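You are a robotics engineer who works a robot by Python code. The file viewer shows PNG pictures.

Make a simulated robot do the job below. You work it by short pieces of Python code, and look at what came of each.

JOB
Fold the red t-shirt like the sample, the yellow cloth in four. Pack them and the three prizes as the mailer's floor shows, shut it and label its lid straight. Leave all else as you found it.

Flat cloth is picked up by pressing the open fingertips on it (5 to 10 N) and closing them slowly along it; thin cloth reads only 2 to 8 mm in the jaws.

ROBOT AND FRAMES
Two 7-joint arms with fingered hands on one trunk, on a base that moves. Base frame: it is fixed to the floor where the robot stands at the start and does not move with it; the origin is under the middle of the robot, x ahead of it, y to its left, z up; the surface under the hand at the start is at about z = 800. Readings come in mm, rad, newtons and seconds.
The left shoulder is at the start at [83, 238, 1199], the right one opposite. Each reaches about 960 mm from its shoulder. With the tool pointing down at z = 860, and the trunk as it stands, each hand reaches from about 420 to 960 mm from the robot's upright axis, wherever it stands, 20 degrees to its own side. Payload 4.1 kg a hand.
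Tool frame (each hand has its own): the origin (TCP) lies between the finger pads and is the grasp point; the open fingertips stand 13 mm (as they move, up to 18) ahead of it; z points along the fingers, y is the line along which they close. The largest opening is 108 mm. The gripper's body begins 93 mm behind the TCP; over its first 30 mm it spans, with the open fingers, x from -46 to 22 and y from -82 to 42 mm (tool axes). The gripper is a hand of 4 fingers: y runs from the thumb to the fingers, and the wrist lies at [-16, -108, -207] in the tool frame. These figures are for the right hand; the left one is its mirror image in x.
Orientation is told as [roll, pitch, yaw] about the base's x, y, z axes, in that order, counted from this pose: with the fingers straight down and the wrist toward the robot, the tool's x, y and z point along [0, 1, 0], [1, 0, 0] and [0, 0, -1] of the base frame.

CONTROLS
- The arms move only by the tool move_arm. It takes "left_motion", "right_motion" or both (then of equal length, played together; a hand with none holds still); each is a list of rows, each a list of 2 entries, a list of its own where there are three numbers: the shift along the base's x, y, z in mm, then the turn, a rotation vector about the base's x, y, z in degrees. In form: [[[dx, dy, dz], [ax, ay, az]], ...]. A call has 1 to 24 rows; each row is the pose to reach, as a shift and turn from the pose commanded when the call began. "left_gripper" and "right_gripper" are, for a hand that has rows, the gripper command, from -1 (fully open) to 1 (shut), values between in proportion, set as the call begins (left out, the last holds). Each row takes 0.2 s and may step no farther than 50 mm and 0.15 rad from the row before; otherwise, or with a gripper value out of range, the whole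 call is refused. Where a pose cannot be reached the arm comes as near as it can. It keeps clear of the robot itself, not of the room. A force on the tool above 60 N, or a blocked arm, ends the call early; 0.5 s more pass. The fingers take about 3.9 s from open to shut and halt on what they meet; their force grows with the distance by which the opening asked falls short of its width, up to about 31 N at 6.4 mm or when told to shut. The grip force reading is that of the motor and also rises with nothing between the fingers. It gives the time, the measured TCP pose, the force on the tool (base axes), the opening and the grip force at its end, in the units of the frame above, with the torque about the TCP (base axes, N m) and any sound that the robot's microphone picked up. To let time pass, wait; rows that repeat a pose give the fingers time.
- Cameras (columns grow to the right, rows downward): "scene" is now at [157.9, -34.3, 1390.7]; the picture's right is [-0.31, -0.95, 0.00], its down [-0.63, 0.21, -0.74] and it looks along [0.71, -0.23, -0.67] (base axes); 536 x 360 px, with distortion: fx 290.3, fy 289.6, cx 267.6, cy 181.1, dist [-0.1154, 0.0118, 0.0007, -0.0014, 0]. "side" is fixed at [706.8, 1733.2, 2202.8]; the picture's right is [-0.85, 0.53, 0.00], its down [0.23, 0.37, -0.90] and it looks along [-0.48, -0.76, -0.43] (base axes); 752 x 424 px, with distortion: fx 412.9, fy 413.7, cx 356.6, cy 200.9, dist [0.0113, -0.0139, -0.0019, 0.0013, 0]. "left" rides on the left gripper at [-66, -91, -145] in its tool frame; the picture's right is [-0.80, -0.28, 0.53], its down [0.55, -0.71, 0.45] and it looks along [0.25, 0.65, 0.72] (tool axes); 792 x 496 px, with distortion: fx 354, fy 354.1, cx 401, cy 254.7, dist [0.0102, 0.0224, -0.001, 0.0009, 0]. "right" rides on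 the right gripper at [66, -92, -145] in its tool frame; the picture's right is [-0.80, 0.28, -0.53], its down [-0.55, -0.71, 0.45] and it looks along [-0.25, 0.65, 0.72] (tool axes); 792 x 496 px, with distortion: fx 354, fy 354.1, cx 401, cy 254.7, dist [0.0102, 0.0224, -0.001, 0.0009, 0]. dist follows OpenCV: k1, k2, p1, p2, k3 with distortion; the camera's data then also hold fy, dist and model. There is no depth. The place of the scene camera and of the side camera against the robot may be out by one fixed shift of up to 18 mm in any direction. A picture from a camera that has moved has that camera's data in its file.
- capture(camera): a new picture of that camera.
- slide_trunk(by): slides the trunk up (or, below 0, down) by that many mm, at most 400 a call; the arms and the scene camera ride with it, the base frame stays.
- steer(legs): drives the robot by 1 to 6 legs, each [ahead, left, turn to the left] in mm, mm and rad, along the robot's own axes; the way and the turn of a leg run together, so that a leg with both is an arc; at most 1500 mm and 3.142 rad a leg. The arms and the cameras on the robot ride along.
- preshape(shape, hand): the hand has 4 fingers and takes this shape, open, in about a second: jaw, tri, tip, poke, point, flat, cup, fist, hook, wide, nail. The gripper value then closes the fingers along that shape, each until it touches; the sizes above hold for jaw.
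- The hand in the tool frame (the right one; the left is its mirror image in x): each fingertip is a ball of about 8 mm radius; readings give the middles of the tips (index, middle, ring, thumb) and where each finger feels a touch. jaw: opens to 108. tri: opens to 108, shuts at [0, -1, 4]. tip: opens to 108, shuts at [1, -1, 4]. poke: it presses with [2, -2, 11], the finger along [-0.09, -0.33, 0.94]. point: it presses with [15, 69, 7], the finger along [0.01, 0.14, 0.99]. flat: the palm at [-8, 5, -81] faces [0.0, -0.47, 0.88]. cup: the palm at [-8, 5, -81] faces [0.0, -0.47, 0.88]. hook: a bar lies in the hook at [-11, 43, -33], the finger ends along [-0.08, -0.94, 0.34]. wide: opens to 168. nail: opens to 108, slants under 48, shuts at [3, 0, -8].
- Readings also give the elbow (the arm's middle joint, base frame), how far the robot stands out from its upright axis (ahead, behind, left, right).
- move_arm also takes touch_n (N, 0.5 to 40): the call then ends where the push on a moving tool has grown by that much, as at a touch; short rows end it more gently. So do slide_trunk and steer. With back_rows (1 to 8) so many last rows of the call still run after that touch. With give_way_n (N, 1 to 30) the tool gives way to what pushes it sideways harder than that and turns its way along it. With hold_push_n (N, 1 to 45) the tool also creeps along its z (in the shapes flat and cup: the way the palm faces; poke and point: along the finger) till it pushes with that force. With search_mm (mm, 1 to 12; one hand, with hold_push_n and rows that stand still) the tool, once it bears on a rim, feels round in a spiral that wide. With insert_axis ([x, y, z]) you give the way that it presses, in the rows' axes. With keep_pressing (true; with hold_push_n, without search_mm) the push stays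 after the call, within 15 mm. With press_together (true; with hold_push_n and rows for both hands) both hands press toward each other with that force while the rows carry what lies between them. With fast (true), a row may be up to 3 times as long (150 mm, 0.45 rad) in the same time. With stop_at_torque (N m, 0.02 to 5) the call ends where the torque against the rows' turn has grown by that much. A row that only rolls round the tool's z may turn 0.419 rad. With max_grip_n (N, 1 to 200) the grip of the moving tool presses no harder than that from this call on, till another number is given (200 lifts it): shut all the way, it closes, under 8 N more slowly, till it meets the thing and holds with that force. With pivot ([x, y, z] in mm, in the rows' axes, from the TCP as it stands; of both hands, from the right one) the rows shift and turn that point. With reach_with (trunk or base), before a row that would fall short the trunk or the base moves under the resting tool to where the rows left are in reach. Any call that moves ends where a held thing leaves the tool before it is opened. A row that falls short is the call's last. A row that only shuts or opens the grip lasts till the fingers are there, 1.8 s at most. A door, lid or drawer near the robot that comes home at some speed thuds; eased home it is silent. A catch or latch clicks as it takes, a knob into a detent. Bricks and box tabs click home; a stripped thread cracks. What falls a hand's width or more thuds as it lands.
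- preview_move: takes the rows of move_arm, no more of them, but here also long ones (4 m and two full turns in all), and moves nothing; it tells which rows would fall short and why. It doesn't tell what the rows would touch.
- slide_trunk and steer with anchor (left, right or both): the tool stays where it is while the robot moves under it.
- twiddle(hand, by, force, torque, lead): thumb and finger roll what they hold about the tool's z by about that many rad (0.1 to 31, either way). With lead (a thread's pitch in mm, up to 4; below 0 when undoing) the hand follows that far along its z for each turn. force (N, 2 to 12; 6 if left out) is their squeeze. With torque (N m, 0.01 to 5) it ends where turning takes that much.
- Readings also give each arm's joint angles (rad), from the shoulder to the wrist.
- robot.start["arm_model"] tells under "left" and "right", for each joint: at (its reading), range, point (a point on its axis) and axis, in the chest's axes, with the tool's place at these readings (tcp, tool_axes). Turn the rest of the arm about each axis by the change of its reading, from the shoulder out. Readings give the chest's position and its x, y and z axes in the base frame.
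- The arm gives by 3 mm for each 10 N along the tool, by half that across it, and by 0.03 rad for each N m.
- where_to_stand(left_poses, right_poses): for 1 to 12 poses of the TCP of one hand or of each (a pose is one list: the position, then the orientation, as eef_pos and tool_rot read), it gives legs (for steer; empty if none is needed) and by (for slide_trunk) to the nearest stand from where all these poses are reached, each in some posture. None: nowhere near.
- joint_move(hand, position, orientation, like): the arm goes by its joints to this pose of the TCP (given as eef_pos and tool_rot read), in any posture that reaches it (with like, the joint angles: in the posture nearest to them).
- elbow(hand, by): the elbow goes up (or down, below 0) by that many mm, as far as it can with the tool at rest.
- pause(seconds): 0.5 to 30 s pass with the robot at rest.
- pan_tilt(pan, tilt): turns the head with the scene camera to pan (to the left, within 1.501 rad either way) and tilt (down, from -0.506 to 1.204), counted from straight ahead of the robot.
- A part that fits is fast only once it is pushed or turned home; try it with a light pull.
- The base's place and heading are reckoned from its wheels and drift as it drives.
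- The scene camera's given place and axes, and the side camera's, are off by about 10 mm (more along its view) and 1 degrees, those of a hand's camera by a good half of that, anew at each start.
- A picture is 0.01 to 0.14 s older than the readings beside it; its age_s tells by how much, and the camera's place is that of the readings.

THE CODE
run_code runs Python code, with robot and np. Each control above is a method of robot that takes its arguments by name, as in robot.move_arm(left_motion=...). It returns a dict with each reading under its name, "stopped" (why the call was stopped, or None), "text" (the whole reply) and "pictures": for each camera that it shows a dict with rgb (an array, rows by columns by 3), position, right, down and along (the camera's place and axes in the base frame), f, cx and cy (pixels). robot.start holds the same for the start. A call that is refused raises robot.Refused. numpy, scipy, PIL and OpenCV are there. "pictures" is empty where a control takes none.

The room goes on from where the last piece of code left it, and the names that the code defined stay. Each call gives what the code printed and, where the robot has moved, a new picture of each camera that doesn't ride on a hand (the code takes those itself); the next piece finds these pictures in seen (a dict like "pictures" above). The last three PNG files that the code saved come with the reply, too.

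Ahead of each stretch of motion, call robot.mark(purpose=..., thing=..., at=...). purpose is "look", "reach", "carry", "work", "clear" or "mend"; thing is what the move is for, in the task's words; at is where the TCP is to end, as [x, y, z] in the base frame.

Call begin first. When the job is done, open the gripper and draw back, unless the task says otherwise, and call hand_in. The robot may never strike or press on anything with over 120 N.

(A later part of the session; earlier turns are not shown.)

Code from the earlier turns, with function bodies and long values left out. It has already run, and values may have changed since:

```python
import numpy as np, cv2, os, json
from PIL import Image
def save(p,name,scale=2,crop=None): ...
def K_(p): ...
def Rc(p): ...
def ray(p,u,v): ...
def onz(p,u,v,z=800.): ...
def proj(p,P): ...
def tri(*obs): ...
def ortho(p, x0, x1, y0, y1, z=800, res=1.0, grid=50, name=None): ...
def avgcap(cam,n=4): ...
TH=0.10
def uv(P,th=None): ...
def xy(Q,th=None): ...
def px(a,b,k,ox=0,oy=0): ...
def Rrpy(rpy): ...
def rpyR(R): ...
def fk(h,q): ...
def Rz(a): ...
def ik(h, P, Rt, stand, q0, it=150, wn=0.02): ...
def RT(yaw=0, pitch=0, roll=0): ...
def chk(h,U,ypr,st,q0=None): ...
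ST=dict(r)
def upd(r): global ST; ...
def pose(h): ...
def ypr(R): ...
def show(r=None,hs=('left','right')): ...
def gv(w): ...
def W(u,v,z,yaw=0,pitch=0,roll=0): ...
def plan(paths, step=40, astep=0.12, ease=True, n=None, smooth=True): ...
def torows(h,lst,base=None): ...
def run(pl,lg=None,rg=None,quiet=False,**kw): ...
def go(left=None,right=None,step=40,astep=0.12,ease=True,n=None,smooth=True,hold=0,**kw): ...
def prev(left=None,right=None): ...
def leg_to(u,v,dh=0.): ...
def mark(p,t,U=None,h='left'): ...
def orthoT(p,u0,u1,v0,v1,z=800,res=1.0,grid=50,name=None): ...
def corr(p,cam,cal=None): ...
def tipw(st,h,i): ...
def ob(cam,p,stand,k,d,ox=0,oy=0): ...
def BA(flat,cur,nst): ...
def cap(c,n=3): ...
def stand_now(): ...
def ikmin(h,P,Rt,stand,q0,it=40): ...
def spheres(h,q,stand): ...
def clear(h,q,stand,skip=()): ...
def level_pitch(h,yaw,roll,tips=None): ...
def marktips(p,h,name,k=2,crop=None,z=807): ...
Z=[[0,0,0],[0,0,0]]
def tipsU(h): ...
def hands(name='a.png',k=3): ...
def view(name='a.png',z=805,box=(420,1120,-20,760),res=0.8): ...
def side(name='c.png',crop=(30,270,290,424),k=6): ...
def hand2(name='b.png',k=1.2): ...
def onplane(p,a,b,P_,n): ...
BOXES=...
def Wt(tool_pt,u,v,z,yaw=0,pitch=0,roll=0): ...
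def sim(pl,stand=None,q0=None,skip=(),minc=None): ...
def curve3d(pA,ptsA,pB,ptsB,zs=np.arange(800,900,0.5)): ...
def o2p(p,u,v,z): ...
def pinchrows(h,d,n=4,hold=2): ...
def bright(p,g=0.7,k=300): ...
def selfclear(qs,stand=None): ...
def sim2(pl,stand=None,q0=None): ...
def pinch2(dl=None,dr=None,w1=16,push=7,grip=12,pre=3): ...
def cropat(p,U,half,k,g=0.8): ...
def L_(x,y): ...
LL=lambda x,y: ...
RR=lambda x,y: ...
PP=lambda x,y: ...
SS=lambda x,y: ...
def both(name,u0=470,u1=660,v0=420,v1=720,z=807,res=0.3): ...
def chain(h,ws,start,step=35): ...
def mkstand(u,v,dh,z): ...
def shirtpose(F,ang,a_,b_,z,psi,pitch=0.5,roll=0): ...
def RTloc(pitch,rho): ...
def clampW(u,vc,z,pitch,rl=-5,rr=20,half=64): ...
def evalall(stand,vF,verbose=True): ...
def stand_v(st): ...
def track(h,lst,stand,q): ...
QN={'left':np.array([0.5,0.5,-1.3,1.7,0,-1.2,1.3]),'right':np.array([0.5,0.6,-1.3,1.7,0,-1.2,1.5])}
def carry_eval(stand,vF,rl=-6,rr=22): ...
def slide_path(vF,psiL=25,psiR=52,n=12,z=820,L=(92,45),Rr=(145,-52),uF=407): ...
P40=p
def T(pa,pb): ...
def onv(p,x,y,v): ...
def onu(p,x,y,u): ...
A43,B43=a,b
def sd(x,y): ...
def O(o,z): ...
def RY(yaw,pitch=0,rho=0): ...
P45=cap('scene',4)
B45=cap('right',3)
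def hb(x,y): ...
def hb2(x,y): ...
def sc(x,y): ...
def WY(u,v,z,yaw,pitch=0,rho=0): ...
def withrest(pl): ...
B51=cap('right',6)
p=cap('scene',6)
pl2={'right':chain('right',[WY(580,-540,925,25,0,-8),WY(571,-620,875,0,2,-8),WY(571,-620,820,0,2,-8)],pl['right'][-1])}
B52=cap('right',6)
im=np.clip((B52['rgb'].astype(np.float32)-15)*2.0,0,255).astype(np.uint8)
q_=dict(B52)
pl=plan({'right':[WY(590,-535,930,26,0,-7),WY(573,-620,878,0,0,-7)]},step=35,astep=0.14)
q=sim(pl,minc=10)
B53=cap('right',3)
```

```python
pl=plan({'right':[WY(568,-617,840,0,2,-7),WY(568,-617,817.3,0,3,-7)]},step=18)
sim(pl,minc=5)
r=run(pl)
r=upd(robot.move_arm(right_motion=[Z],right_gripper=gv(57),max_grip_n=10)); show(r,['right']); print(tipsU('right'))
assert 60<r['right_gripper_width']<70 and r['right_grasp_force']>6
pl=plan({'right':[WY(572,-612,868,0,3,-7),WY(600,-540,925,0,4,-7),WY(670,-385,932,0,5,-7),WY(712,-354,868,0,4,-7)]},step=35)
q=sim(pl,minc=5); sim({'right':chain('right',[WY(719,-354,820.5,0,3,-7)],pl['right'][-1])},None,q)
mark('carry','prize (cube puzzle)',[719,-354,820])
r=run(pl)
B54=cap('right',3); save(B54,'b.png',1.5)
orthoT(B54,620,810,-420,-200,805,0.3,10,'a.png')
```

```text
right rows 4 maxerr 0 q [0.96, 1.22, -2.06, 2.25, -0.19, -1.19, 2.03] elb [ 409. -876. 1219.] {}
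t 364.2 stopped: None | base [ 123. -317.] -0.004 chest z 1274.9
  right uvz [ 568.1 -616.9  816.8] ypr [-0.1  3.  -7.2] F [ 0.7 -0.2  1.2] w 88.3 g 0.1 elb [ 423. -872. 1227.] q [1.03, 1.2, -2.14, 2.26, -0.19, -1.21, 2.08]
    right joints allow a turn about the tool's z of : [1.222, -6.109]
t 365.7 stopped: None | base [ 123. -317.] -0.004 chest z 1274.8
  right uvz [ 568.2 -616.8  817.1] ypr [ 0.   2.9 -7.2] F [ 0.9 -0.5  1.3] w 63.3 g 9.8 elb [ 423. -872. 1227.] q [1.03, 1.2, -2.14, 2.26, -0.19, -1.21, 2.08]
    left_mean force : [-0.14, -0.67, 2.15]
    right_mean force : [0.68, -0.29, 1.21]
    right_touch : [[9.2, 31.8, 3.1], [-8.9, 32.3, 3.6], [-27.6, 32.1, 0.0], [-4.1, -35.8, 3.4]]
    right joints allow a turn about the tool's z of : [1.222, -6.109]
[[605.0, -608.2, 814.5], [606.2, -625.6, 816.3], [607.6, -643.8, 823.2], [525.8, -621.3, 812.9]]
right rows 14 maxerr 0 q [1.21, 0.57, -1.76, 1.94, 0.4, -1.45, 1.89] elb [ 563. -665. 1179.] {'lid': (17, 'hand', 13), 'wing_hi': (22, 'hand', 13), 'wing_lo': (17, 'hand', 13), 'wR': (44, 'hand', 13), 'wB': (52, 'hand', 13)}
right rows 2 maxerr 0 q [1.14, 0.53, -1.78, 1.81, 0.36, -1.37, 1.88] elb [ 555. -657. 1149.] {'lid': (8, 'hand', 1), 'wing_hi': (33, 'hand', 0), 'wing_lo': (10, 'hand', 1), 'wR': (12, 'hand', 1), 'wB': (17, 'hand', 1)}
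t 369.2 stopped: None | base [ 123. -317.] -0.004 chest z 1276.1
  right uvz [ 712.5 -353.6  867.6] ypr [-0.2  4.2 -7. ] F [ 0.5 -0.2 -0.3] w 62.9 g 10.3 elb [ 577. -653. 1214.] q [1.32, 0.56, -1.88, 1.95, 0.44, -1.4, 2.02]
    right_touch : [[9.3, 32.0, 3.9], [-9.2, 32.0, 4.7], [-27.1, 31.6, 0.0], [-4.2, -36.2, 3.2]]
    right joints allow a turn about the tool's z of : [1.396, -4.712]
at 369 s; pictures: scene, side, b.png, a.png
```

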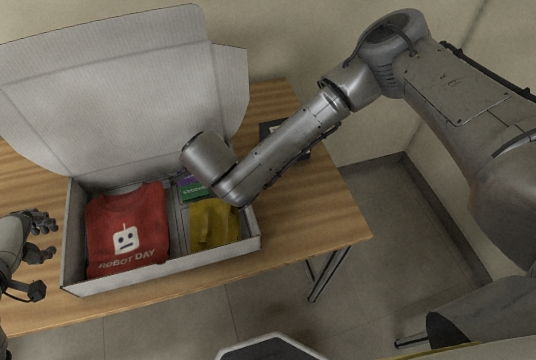

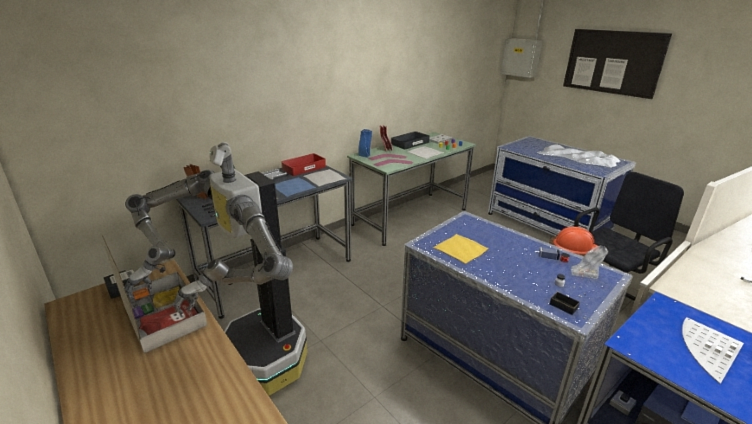

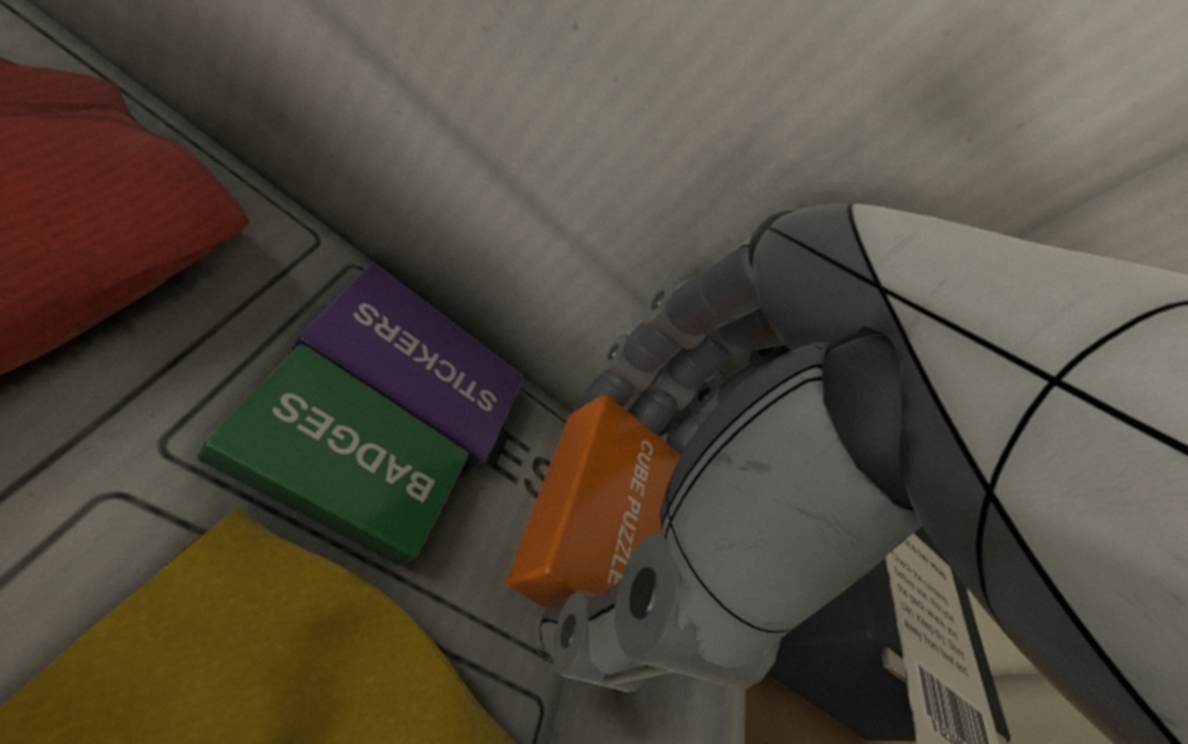

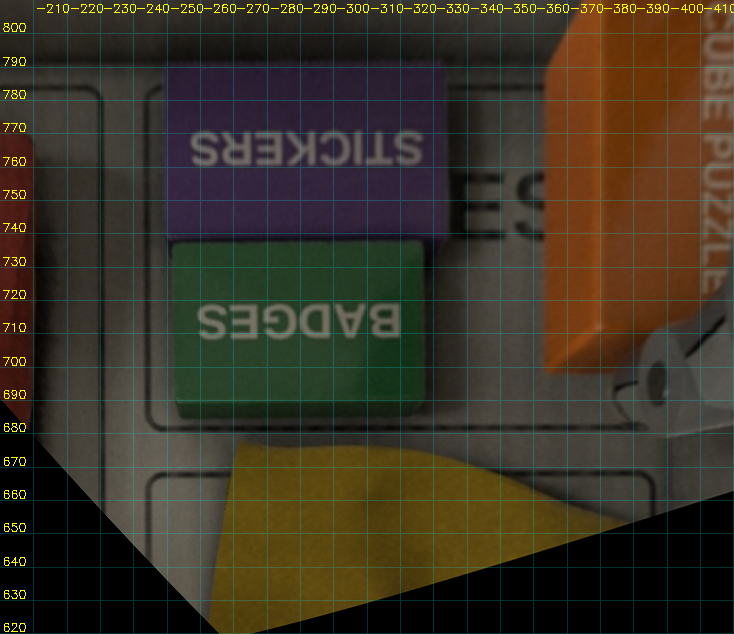

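```python
pl=plan({'right':[WY(719,-354,840,0,3.5,-7),WY(720.5,-354,820.5,0,3,-7)]},step=12)
r=run(pl)
assert not r['stopped'] and abs(r['right_contact_force'][2])<10
mark('clear','prize (cube puzzle)',[670,-370,935])
r=upd(robot.move_arm(right_motion=[Z],right_gripper=gv(74))); show(r,['right'])
pl=plan({'right':[WY(718,-354,855,0,4,-7),WY(670,-370,935,5,12,-4)]},step=25)
sim(pl)
r=run(pl)
B55=cap('right',3); save(B55,'b.png',1.5)
P55=cap('scene',4); save(P55,'a.png',2)
```

```text
t 371.4 stopped: None | base [ 123. -317.] -0.004 chest z 1275.6
  right uvz [ 720.  -354.2  820.3] ypr [ 0.1  3.1 -7.1] F [-0.2 -1.8  1.1] w 62.7 g 10.5 elb [ 572. -644. 1185.] q [1.26, 0.52, -1.92, 1.83, 0.41, -1.32, 2.01]
    right_touch : [[8.8, 32.0, 4.2], [-9.8, 32.2, 4.4], [-27.2, 31.7, -0.1], [-4.4, -36.1, 2.9]]
    right joints allow a turn about the tool's z of : [1.571, -5.061]
t 372.7 stopped: None | base [ 123. -317.] -0.004 chest z 1275.6
  right uvz [ 720.3 -354.9  820.6] ypr [ 0.1  3.2 -7.1] F [ 0.  -1.9  0.3] w 75.4 g 0.0 elb [ 571. -645. 1186.] q [1.26, 0.52, -1.92, 1.83, 0.4, -1.32, 2.01]
    left_mean force : [0.79, 0.24, 1.54]
    right_mean force : [0.23, -1.78, 0.38]
    right joints allow a turn about the tool's z of : [1.571, -5.061]
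right rows 6 maxerr 0 q [1.29, 0.71, -1.85, 2.23, 0.22, -1.53, 2.01] elb [ 559. -704. 1223.] {'lid': (8, 'hand', 0), 'wing_hi': (22, 'hand', 2), 'wing_lo': (8, 'hand', 0), 'wR': (20, 'hand', 0), 'wB': (24, 'hand', 0)}
t 374.4 stopped: None | base [ 123. -317.] -0.004 chest z 1276.0
  right uvz [ 669.5 -370.3  935.6] ypr [ 5.1 11.9 -4.1] F [1.  0.1 1.2] w 75.0 g 0.0 elb [ 566. -697. 1244.] q [1.36, 0.7, -1.92, 2.24, 0.24, -1.52, 2.08]
    right joints allow a turn about the tool's z of : [1.047, -4.363]
at 374 s; pictures: scene, side, b.png, a.png
```

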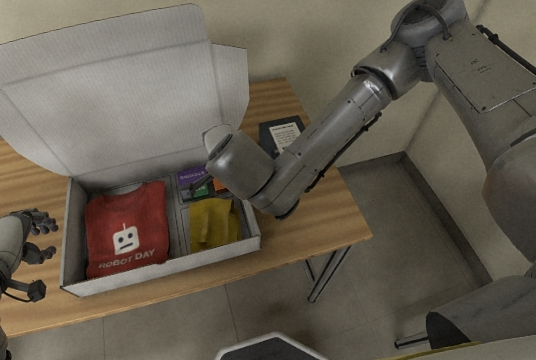

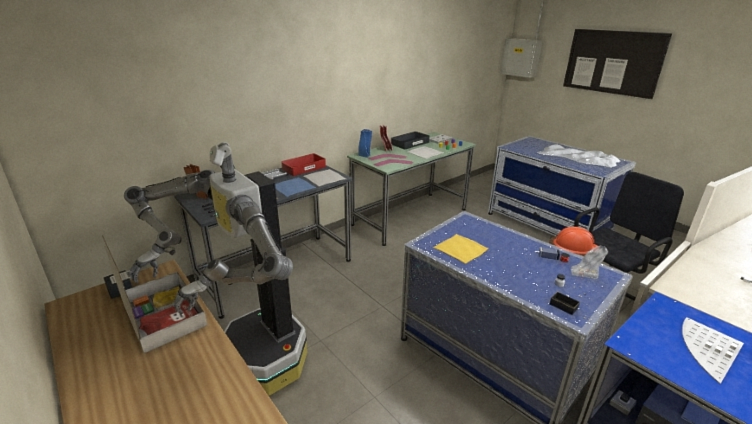

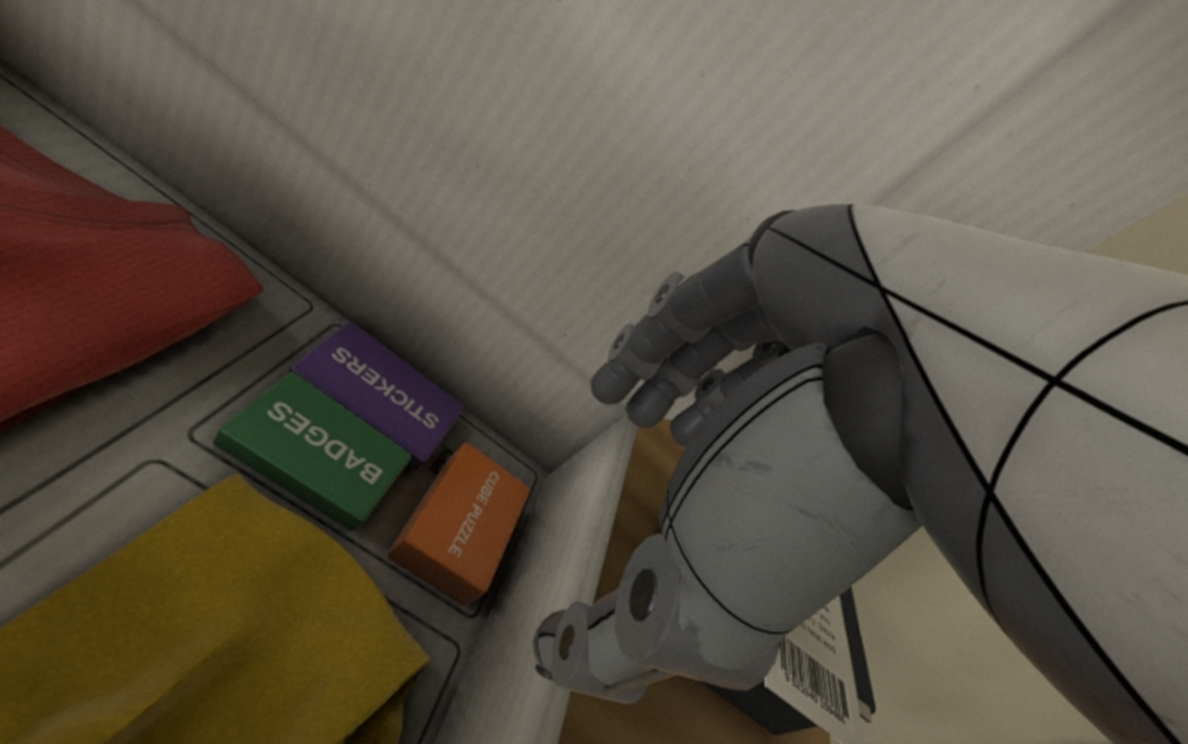

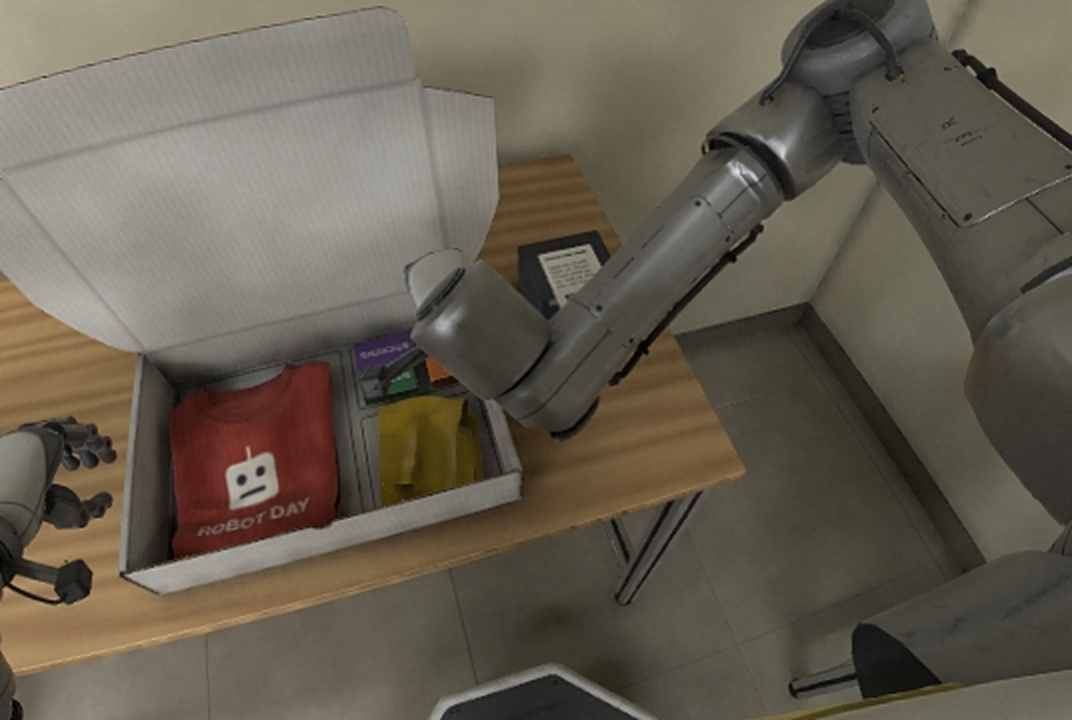

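```python
def a40(x,y): return (P40,*px(x,y,2))
def a45(x,y): return (P45,*px(x,y,2))
for nm,p1,p2 in [('L wing corner',(345,111),(0,245)),('L crease top',(401,76),(36,212)),('R crease top',(709,38),(424,127)),('R wing corner',(749,52),(497,142)),('hinge L',(428,251),(163,373)),('hinge R',(676,203),(463,306))]:
    X,e=tri(a40(*p1),a45(*p2)); print(nm,uv(X),e)
def orthoU(p,v0,v1,z0,z1,u,res=0.5,grid=25,name='a.png'):
    vs=np.arange(v1,v0,-res); zs=np.arange(z1,z0,-res); V,Zz=np.meshgrid(vs,zs)
    uu=u(Zz) if callable(u) else np.full_like(V,u)
    Pw=np.stack([uu,V,Zz],-1).reshape(-1,3)@Rz(TH).T; q=proj(p,Pw).reshape(*V.shape,2).astype(np.float32)
    im=cv2.remap(np.ascontiguousarray(p['rgb']),q[...,0],q[...,1],cv2.INTER_CUBIC)
    ov=im.copy()
    for v in np.arange(np.ceil(v0/grid)*grid,v1,grid): x=int((v1-v)/res); cv2.line(ov,(x,0),(x,im.shape[0]),(0,255,255),1)
    for z in np.arange(np.ceil(z0/grid)*grid,z1,grid): y=int((z1-z)/res); cv2.line(ov,(0,y),(im.shape[1],y),(0,255,255),1)
    im=(0.8*im+0.2*ov).astype(np.uint8)
    for v in np.arange(np.ceil(v0/grid)*grid,v1,grid): cv2.putText(im,str(int(v)),(int((v1-v)/res)+2,12),0,0.4,(255,255,0),1)
    for z in np.arange(np.ceil(z0/grid)*grid,z1,grid): cv2.putText(im,str(int(z)),(2,int((z1-z)/res)-2),0,0.4,(255,255,0),1)
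    Image.fromarray(im).save(name)
orthoU(P45,-500,100,790,1270,793,0.5,25,'a.png')
orthoU(B45,-500,-330,790,1100,790,0.3,10,'b.png')
S55=cap('side',6); save(S55,'c.png',8,(85,225,175,360))
```

```text
L wing corner [ 812.3   62.8 1119.7] [2.2, 2.2]
L crease top [ 791.3   -9.1 1160.9] [1.1, 1.1]
R crease top [ 788.8 -394.5 1161.5] [2.8, 2.8]
R wing corner [ 796.7 -468.7 1128.2] [0.8, 0.8]
hinge L [789.9  -1.5 887.6] [0.8, 0.8]
hinge R [ 791.9 -406.8  882.8] [0.7, 0.7]
at 374 s; pictures: a.png, b.png, c.png
```

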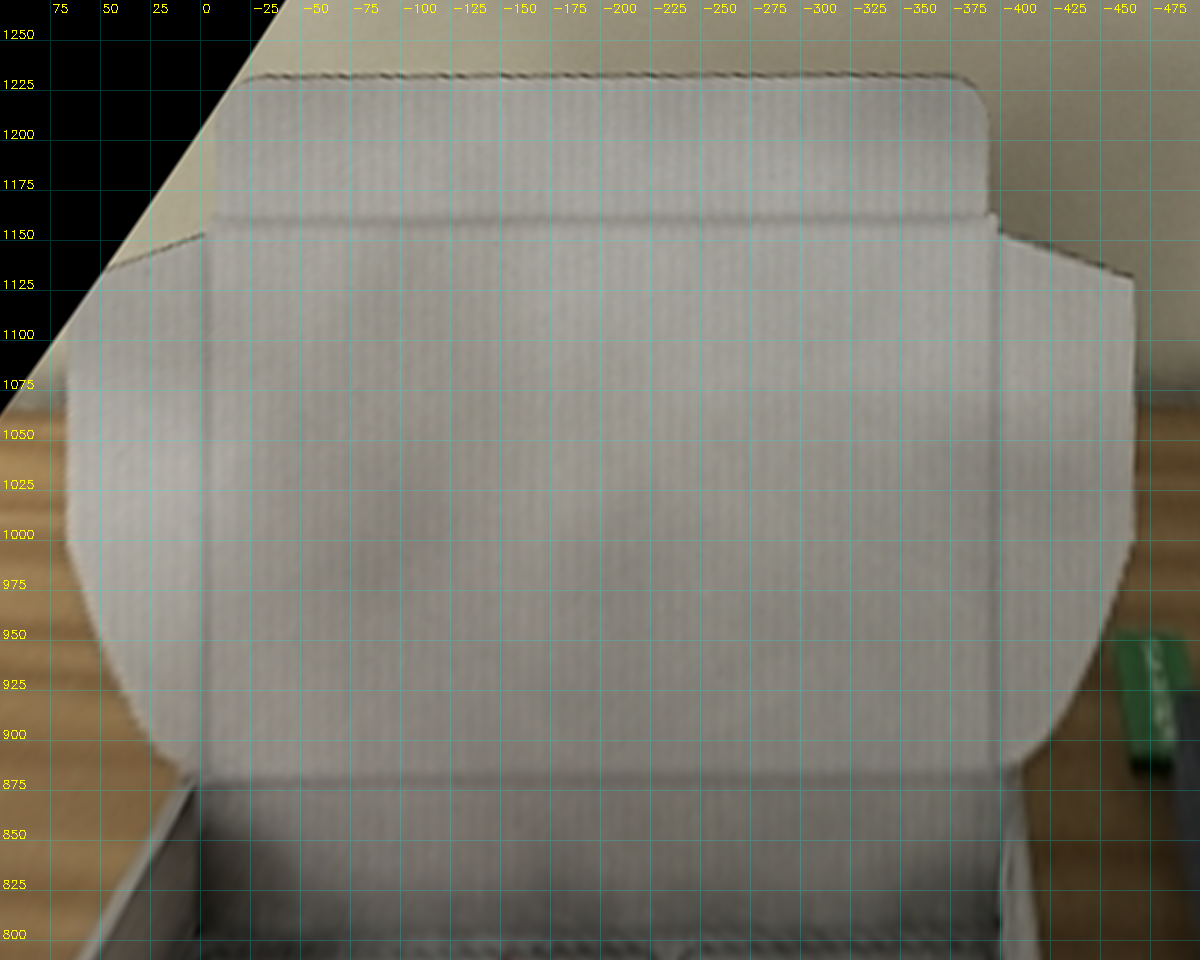

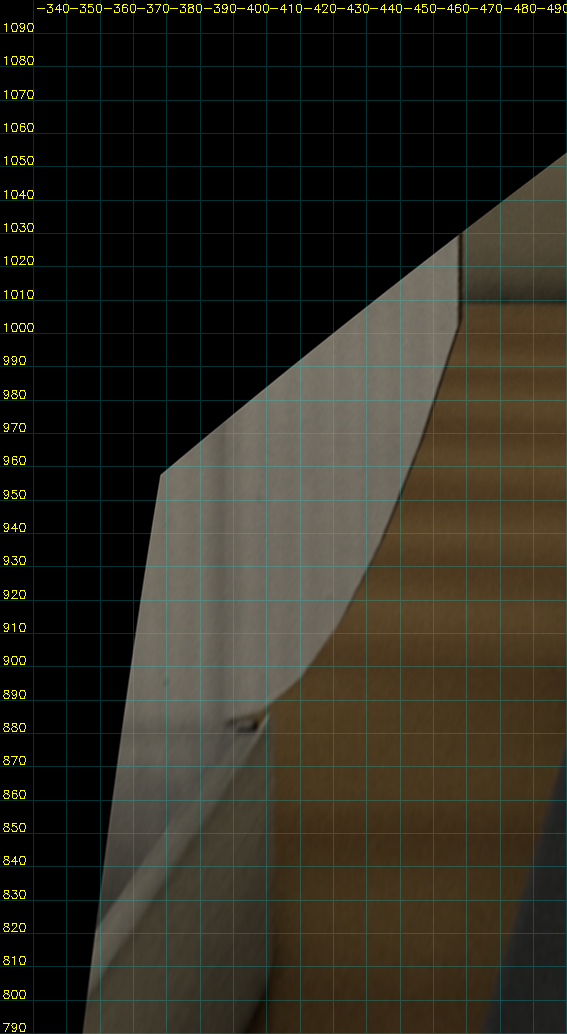

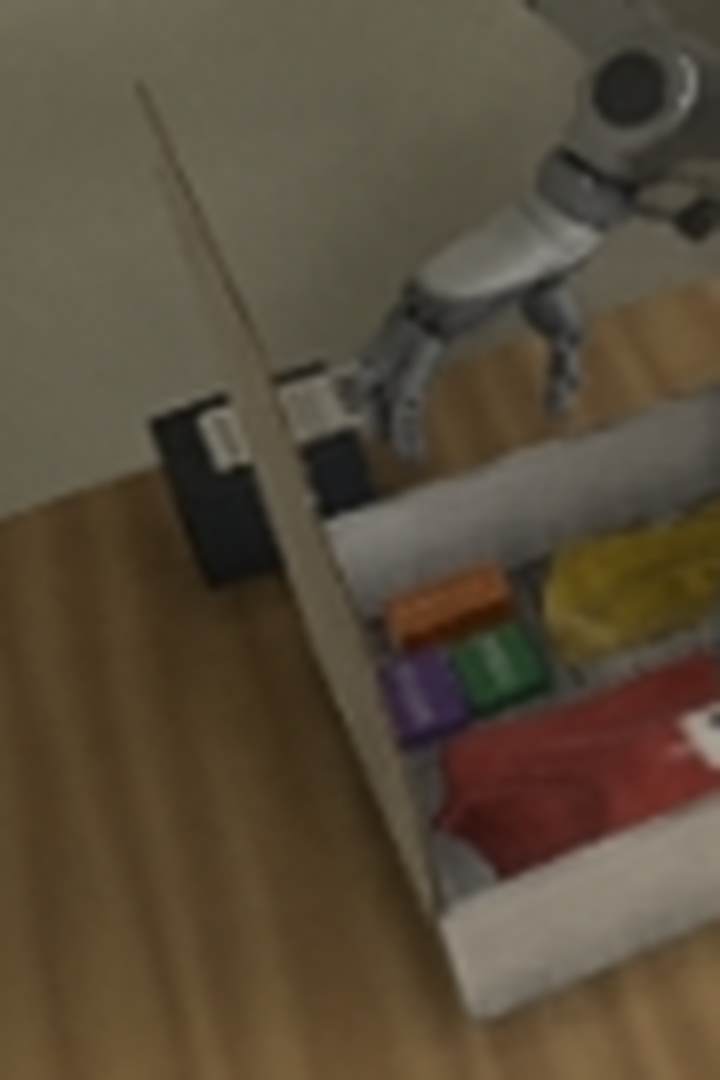

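```python
LID=dict(hu=791.,hz=883.,vl=-3.,vr=-397.,L=278.,F=73.,Wd=71.)
def es(al): a=np.radians(al); return np.array([-np.cos(a),0,np.sin(a)])
def ed(al): a=np.radians(al); return np.array([-np.sin(a),0,-np.cos(a)])
EV=np.array([0,1.,0])
def lidpt(al,s_,v,d=0): return np.array([LID['hu'],v,LID['hz']])+s_*es(al)+d*ed(al)
def wingpt(al,ph,sd_,s_,d):   # sd_ +1 left, -1 right
    p_=np.radians(ph); return lidpt(al,s_,LID['vl'] if sd_>0 else LID['vr'])+d*(np.cos(p_)*sd_*EV+np.sin(p_)*ed(al))
def flappt(al,pf,v,d):
    p_=np.radians(pf); return lidpt(al,LID['L'],v)+d*(np.cos(p_)*es(al)+np.sin(p_)*ed(al))
WO=np.array([(0,0),(3,10),(13,22),(30,35),(55,48),(85,60),(120,71),(248,71),(270,0)],float)
def lidcloud(al,phl,phr,pf):
    o={'lid':np.array([lidpt(al,s_,v) for s_ in np.linspace(0,278,24) for v in np.linspace(-397,-3,34)]),
       'flap':np.array([flappt(al,pf,v,d) for d in np.linspace(0,73,8) for v in np.linspace(-393,-7,40)])}
    for nm,sd_,ph in (('wingL',1,phl),('wingR',-1,phr)):
        o[nm]=np.array([wingpt(al,ph,sd_,s_,f*np.interp(s_,WO[:,0],WO[:,1])) for s_ in np.r_[np.linspace(3,248,26),259,268] for f in np.linspace(0,1,8)])
    return o
LIDBOX={k:BOXES.pop(k) for k in ('lid','wing_hi','wing_lo') if k in BOXES}
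def simlid(pl,states,stand=None,q0=None,verbose=True):
    stand=stand or stand_now(); q={h:np.array(ST[h+'_joint angles']) if q0 is None else q0[h] for h in pl}; worst={}; em={h:0 for h in pl}; sc_=[]
    for i in range(len(next(iter(pl.values())))):
        cl=lidcloud(*(states[i] if isinstance(states,list) else states))
        for h in pl:
            q[h],ep,er,pts=ikmin(h,*pl[h][i],stand,q[h]); em[h]=max(em[h],ep+3*er)
            sp=spheres(h,q[h],stand)
            for k,c in cl.items():
                for n,a_,r_ in sp:
                    d=np.linalg.norm(c-a_,axis=1).min()-r_
                    if (h,k) not in worst or d<worst[(h,k)][0]: worst[(h,k)]=(round(d),n,i)
            for b_,(d,n) in clear(h,q[h],stand).items():
                if (h,b_) not in worst or d<worst[(h,b_)][0]: worst[(h,b_)]=(d,n,i)
        if len(pl)==2: sc_.append(selfclear(q,stand)+(i,))
    if verbose:
        for h in pl: print(' ',h,'n',len(pl[h]),'err %.0f'%em[h],q[h].round(2).tolist(),{k[1]:v for k,v in worst.items() if k[0]==h and v[0]<45})
        if sc_: print('  self',min(sc_))
    return q
RU=Rz(TH)
def Rzy(z,y):
    z=np.array(z,float); z/=np.linalg.norm(z); y=np.array(y,float); y-=z*(y@z); y/=np.linalg.norm(y)
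    return RU@np.stack([np.cross(y,z),y,z],1)
def at(pt,R_,tp=(0,-2,4)): return (xy(list(pt))-R_@np.array(tp,float),R_)
def wingR(sd_,al,th,ga):
    t=np.radians(th); g=np.radians(ga)
    zf=np.cos(t)*(-ed(al))-np.sin(t)*sd_*EV; y=np.sin(t)*(-ed(al))+np.cos(t)*sd_*EV
    return Rzy(np.cos(g)*zf-np.sin(g)*es(al),y)
def wingpose(sd_,al,ph,th,ga,s_=185,d=44): return at(wingpt(al,ph,sd_,s_,d),wingR(sd_,al,th,ga))
def flappose(al,pf,pitch,v=-250,d=50,rho=0): return at(flappt(al,pf,v,d),RY(0,pitch,rho))
for stv in [(20,-200,0,1276),(20,-200,0,1380),(-40,-200,0,1330)]:
    st=mkstand(*stv); print(stv)
    start=(xy([stv[0]+547,-253,stv[3]-340]),pose('right')[1])
    pre=chain('right',[WY(700,-260,1200,0,25,10),WY(770,-260,1270,0,25,10)],start)
    q=simlid({'right':pre},(90,0,0,0),st)
    sch=[(pf,np.interp(pf,[0,60,120],[25,65,90])) for pf in np.linspace(0,120,13)]
    q=simlid({'right':[flappose(90,pf,pt,-260,50,10) for pf,pt in sch]},[(90,0,0,pf) for pf,pt in sch],st,q)
    A=[(90,ph,np.interp(ph,[0,70,95],[68,12,3]),25) for ph in np.linspace(0,95,10)]+[(al,95,3,np.interp(al,[42,90],[42,25])) for al in np.linspace(85,42,9)]
    pw={'left':[wingpose(1,*a_) for a_ in A],'right':[wingpose(-1,*a_) for a_ in A]}
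    q0={}
    for h,sg in (('left',1),('right',-1)):
        q0[h]=track(h,chain(h,[pw[h][0]],(xy([stv[0]+550,-200+sg*300,1000]),RY(0,20,0))),st,QN[h].copy())[1][-1]
    print('  start',{h:v.round(2).tolist() for h,v in q0.items()})
    simlid(pw,[(a_[0],a_[1],a_[1],90) for a_ in A],st,q0)
```

```text
(20, -200, 0, 1276)
  right n 12 err 0 [1.69, 0.95, -1.5, 1.92, 0.67, -1.08, 1.71] {}
  right n 13 err 0 [1.07, 0.69, -1.57, 1.52, -1.18, -1.44, 2.32] {'flap': (28, 'hand', 3)}
  start {'left': [0.6, 0.94, -0.63, 1.72, 0.75, -0.46, 1.67], 'right': [0.64, 0.99, -0.74, 1.71, 0.68, -0.39, 1.8]}
  left n 19 err 51 [0.03, 0.11, -0.52, 1.61, -1.57, -1.14, 2.97] {'flap': (29, 'hand', 18), 'wingL': (17, 'hand', 18), 'table': (29, 'fore', 18), 'wL': (31, 'hand', 18), 'wF': (21, 'hand', 18)}
  right n 19 err 51 [0.03, 0.11, -0.52, 1.61, -1.57, -1.14, 2.97] {'flap': (29, 'hand', 18), 'wingR': (17, 'hand', 18), 'table': (28, 'fore', 18), 'wR': (32, 'hand', 18), 'wF': (21, 'hand', 18)}
  self (29, 'fore', 'fore', 9)
(20, -200, 0, 1380)
  right n 9 err 0 [1.54, 0.9, -1.59, 1.92, 0.43, -1.06, 1.86] {}
  right n 13 err 0 [0.94, 0.56, -1.59, 1.25, -1.31, -1.48, 2.48] {'flap': (28, 'hand', 3)}
  start {'left': [0.56, 0.87, -0.79, 1.53, 0.56, -0.21, 1.79], 'right': [0.58, 0.89, -0.85, 1.5, 0.45, -0.17, 1.93]}
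  left n 19 err 121 [0.08, 0.19, -0.65, 1.3, -1.58, -1.27, 2.97] {'flap': (22, 'hand', 18), 'wingL': (13, 'hand', 18), 'table': (41, 'fore', 18), 'wL': (36, 'hand', 18), 'wF': (23, 'hand', 18)}
  right n 19 err 121 [0.08, 0.19, -0.65, 1.3, -1.58, -1.27, 2.97] {'flap': (22, 'hand', 18), 'wingR': (13, 'hand', 18), 'table': (41, 'fore', 18), 'wR': (36, 'hand', 18), 'wF': (23, 'hand', 18)}
  self (35, 'fore', 'fore', 9)
(-40, -200, 0, 1330)
  right n 12 err 0 [1.62, 0.85, -1.55, 1.7, 0.59, -0.94, 1.7] {}
  right n 13 err 0 [1.01, 0.56, -1.5, 1.16, -1.29, -1.33, 2.53] {'flap': (28, 'hand', 3)}
  start {'left': [0.76, 0.87, -0.86, 1.4, 0.87, -0.25, 1.58], 'right': [0.79, 0.9, -0.95, 1.39, 0.78, -0.18, 1.74]}
  left n 19 err 95 [0.17, 0.12, -0.51, 1.3, -1.58, -1.15, 2.97] {'flap': (25, 'hand', 18), 'wingL': (14, 'hand', 18), 'table': (35, 'fore', 18), 'wL': (34, 'hand', 18), 'wF': (22, 'hand', 18)}
  right n 19 err 95 [0.17, 0.12, -0.51, 1.3, -1.58, -1.15, 2.97] {'flap': (24, 'hand', 18), 'wingR': (14, 'hand', 18), 'table': (35, 'fore', 18), 'wR': (35, 'hand', 18), 'wF': (22, 'hand', 18)}
  self (35, 'fore', 'fore', 9)
at 374 s; pictures: none, as the robot has not moved
```

```python
mark('reach','mailer lid flap',[791,-230,1213])
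r=upd(robot.steer(legs=[leg_to(20,-200)])); show(r)
r=upd(robot.pan_tilt(pan=-0.05,tilt=0.74))
P56=cap('scene',4); save(P56,'a.png',2)
pl=plan({'right':[WY(640,-240,1130,0,22,5),WY(715,-232,1262,0,25,8),WY(762,-230,1272,0,25,8)]},step=42)
q=simlid(pl,(90,0,0,0))
r=run(pl,rg=gv(40))
B56=cap('right',3); save(B56,'b.png',1.5)
```

```text
t 376.2 stopped: None | base [  22. -202.] 0.0 chest z 1275.9
  left uvz [485.4 116.8 937.6] ypr [-0.1 20.2  0. ] F [ 1.4  0.4 -0.6] w 25.8 g 0.1 elb [ 136.  405. 1182.] q [0.13, 1.38, -1.0, 2.42, -0.37, -1.04, 1.69]
  right uvz [ 565.7 -250.7  935.7] ypr [ 5.3 11.8 -4.2] F [ 0.4 -0.5 -0.4] w 75.0 g 0.1 elb [ 464. -579. 1244.] q [1.36, 0.7, -1.92, 2.24, 0.24, -1.52, 2.08]
  right n 12 err 0 [1.71, 0.87, -1.48, 1.91, 0.69, -1.19, 1.72] {}
t 380.9 stopped: None | base [  22. -202.] -0.002 chest z 1275.9
  right uvz [ 762.1 -229.6 1271.5] ypr [-0.1 25.   8. ] F [-0.5 -1.2  0.5] w 40.1 g 0.0 elb [ 442. -591. 1419.] q [1.77, 0.88, -1.54, 1.92, 0.69, -1.16, 1.76]
    right joints allow a turn about the tool's z of : [1.745, -1.047]
at 381 s; pictures: scene, side, a.png, b.png
```

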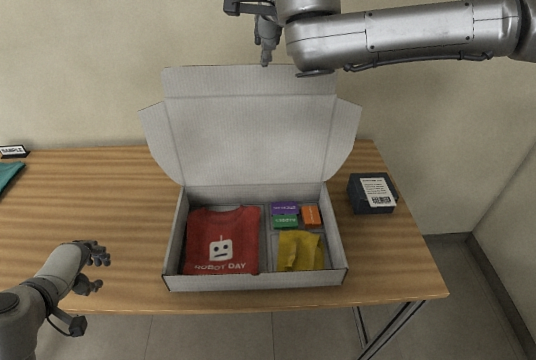

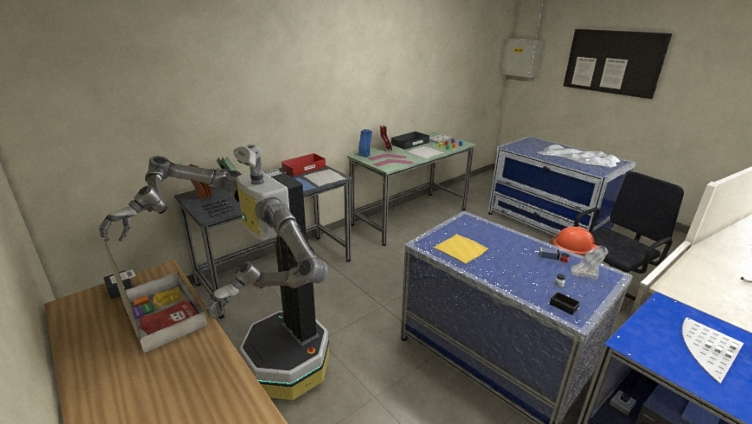

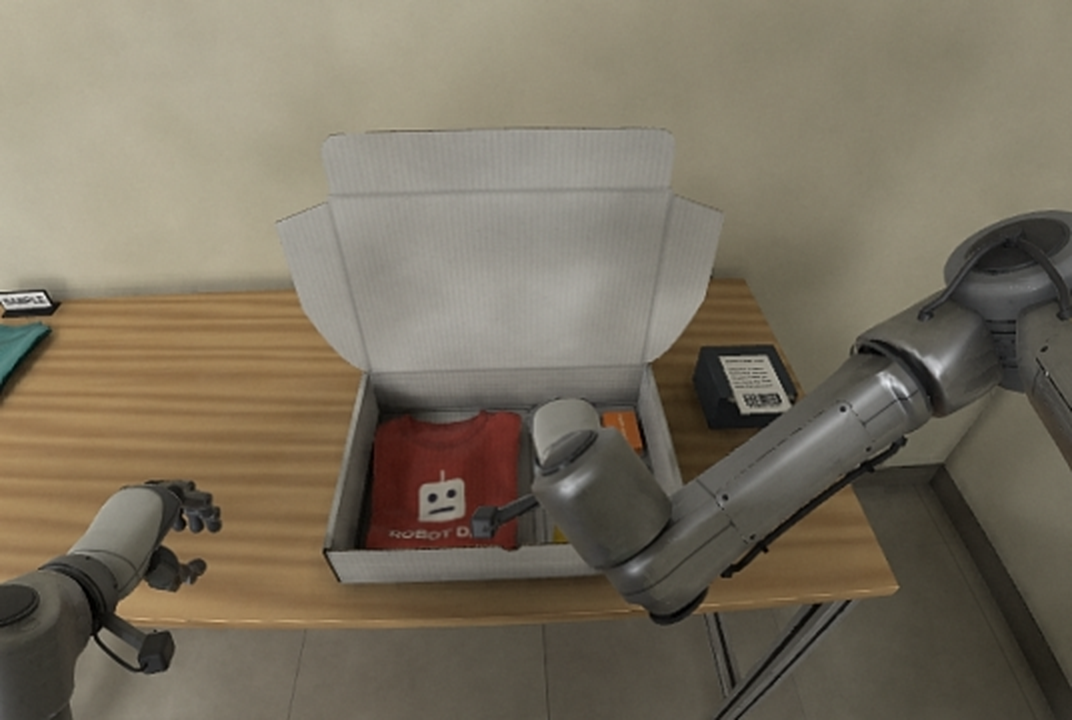

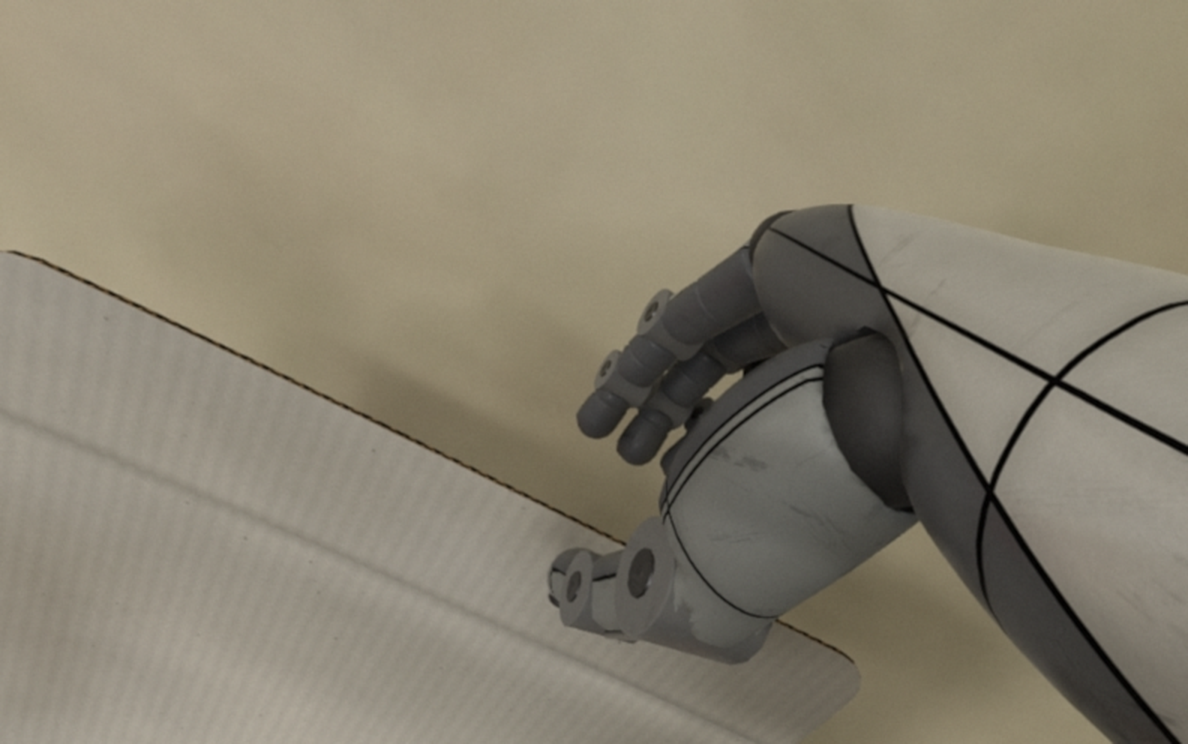

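```python
print(uv(B56['position']))
print('edge@1234',[uv(onz(B56,*px(*q_,1.5),1234)).round(1).tolist() for q_ in [(15,251),(300,383),(620,540),(850,658)]])
print('edge@u791',[onu(B56,*px(*q_,1.5),791).tolist() for q_ in [(15,251),(300,383),(620,540),(850,658)]])
print('crease@u791',[onu(B56,*px(*q_,1.5),791).tolist() for q_ in [(0,412),(400,585),(750,738)]])
P57=cap('scene',4)
orthoU(P56,-500,100,790,1270,793,0.5,25,'a.png')
orthoT(P57,470,830,-440,40,885,0.45,25,'b.png')
side('c.png',(85,190,195,360),6)
```

```text
[ 620.9 -188.2 1369.7]
edge@1234 [[789.2, -26.1, 1234.0], [791.7, -119.9, 1234.0], [793.2, -258.3, 1234.0], [792.0, -375.9, 1234.0]]
edge@u791 [[791.0, -24.4, 1232.6], [791.0, -120.2, 1234.6], [791.0, -257.4, 1235.7], [791.0, -374.8, 1234.8]]
crease@u791 [[791.0, -23.2, 1160.1], [791.0, -188.0, 1159.2], [791.0, -373.1, 1164.2]]
at 381 s; pictures: a.png, b.png, c.png
```

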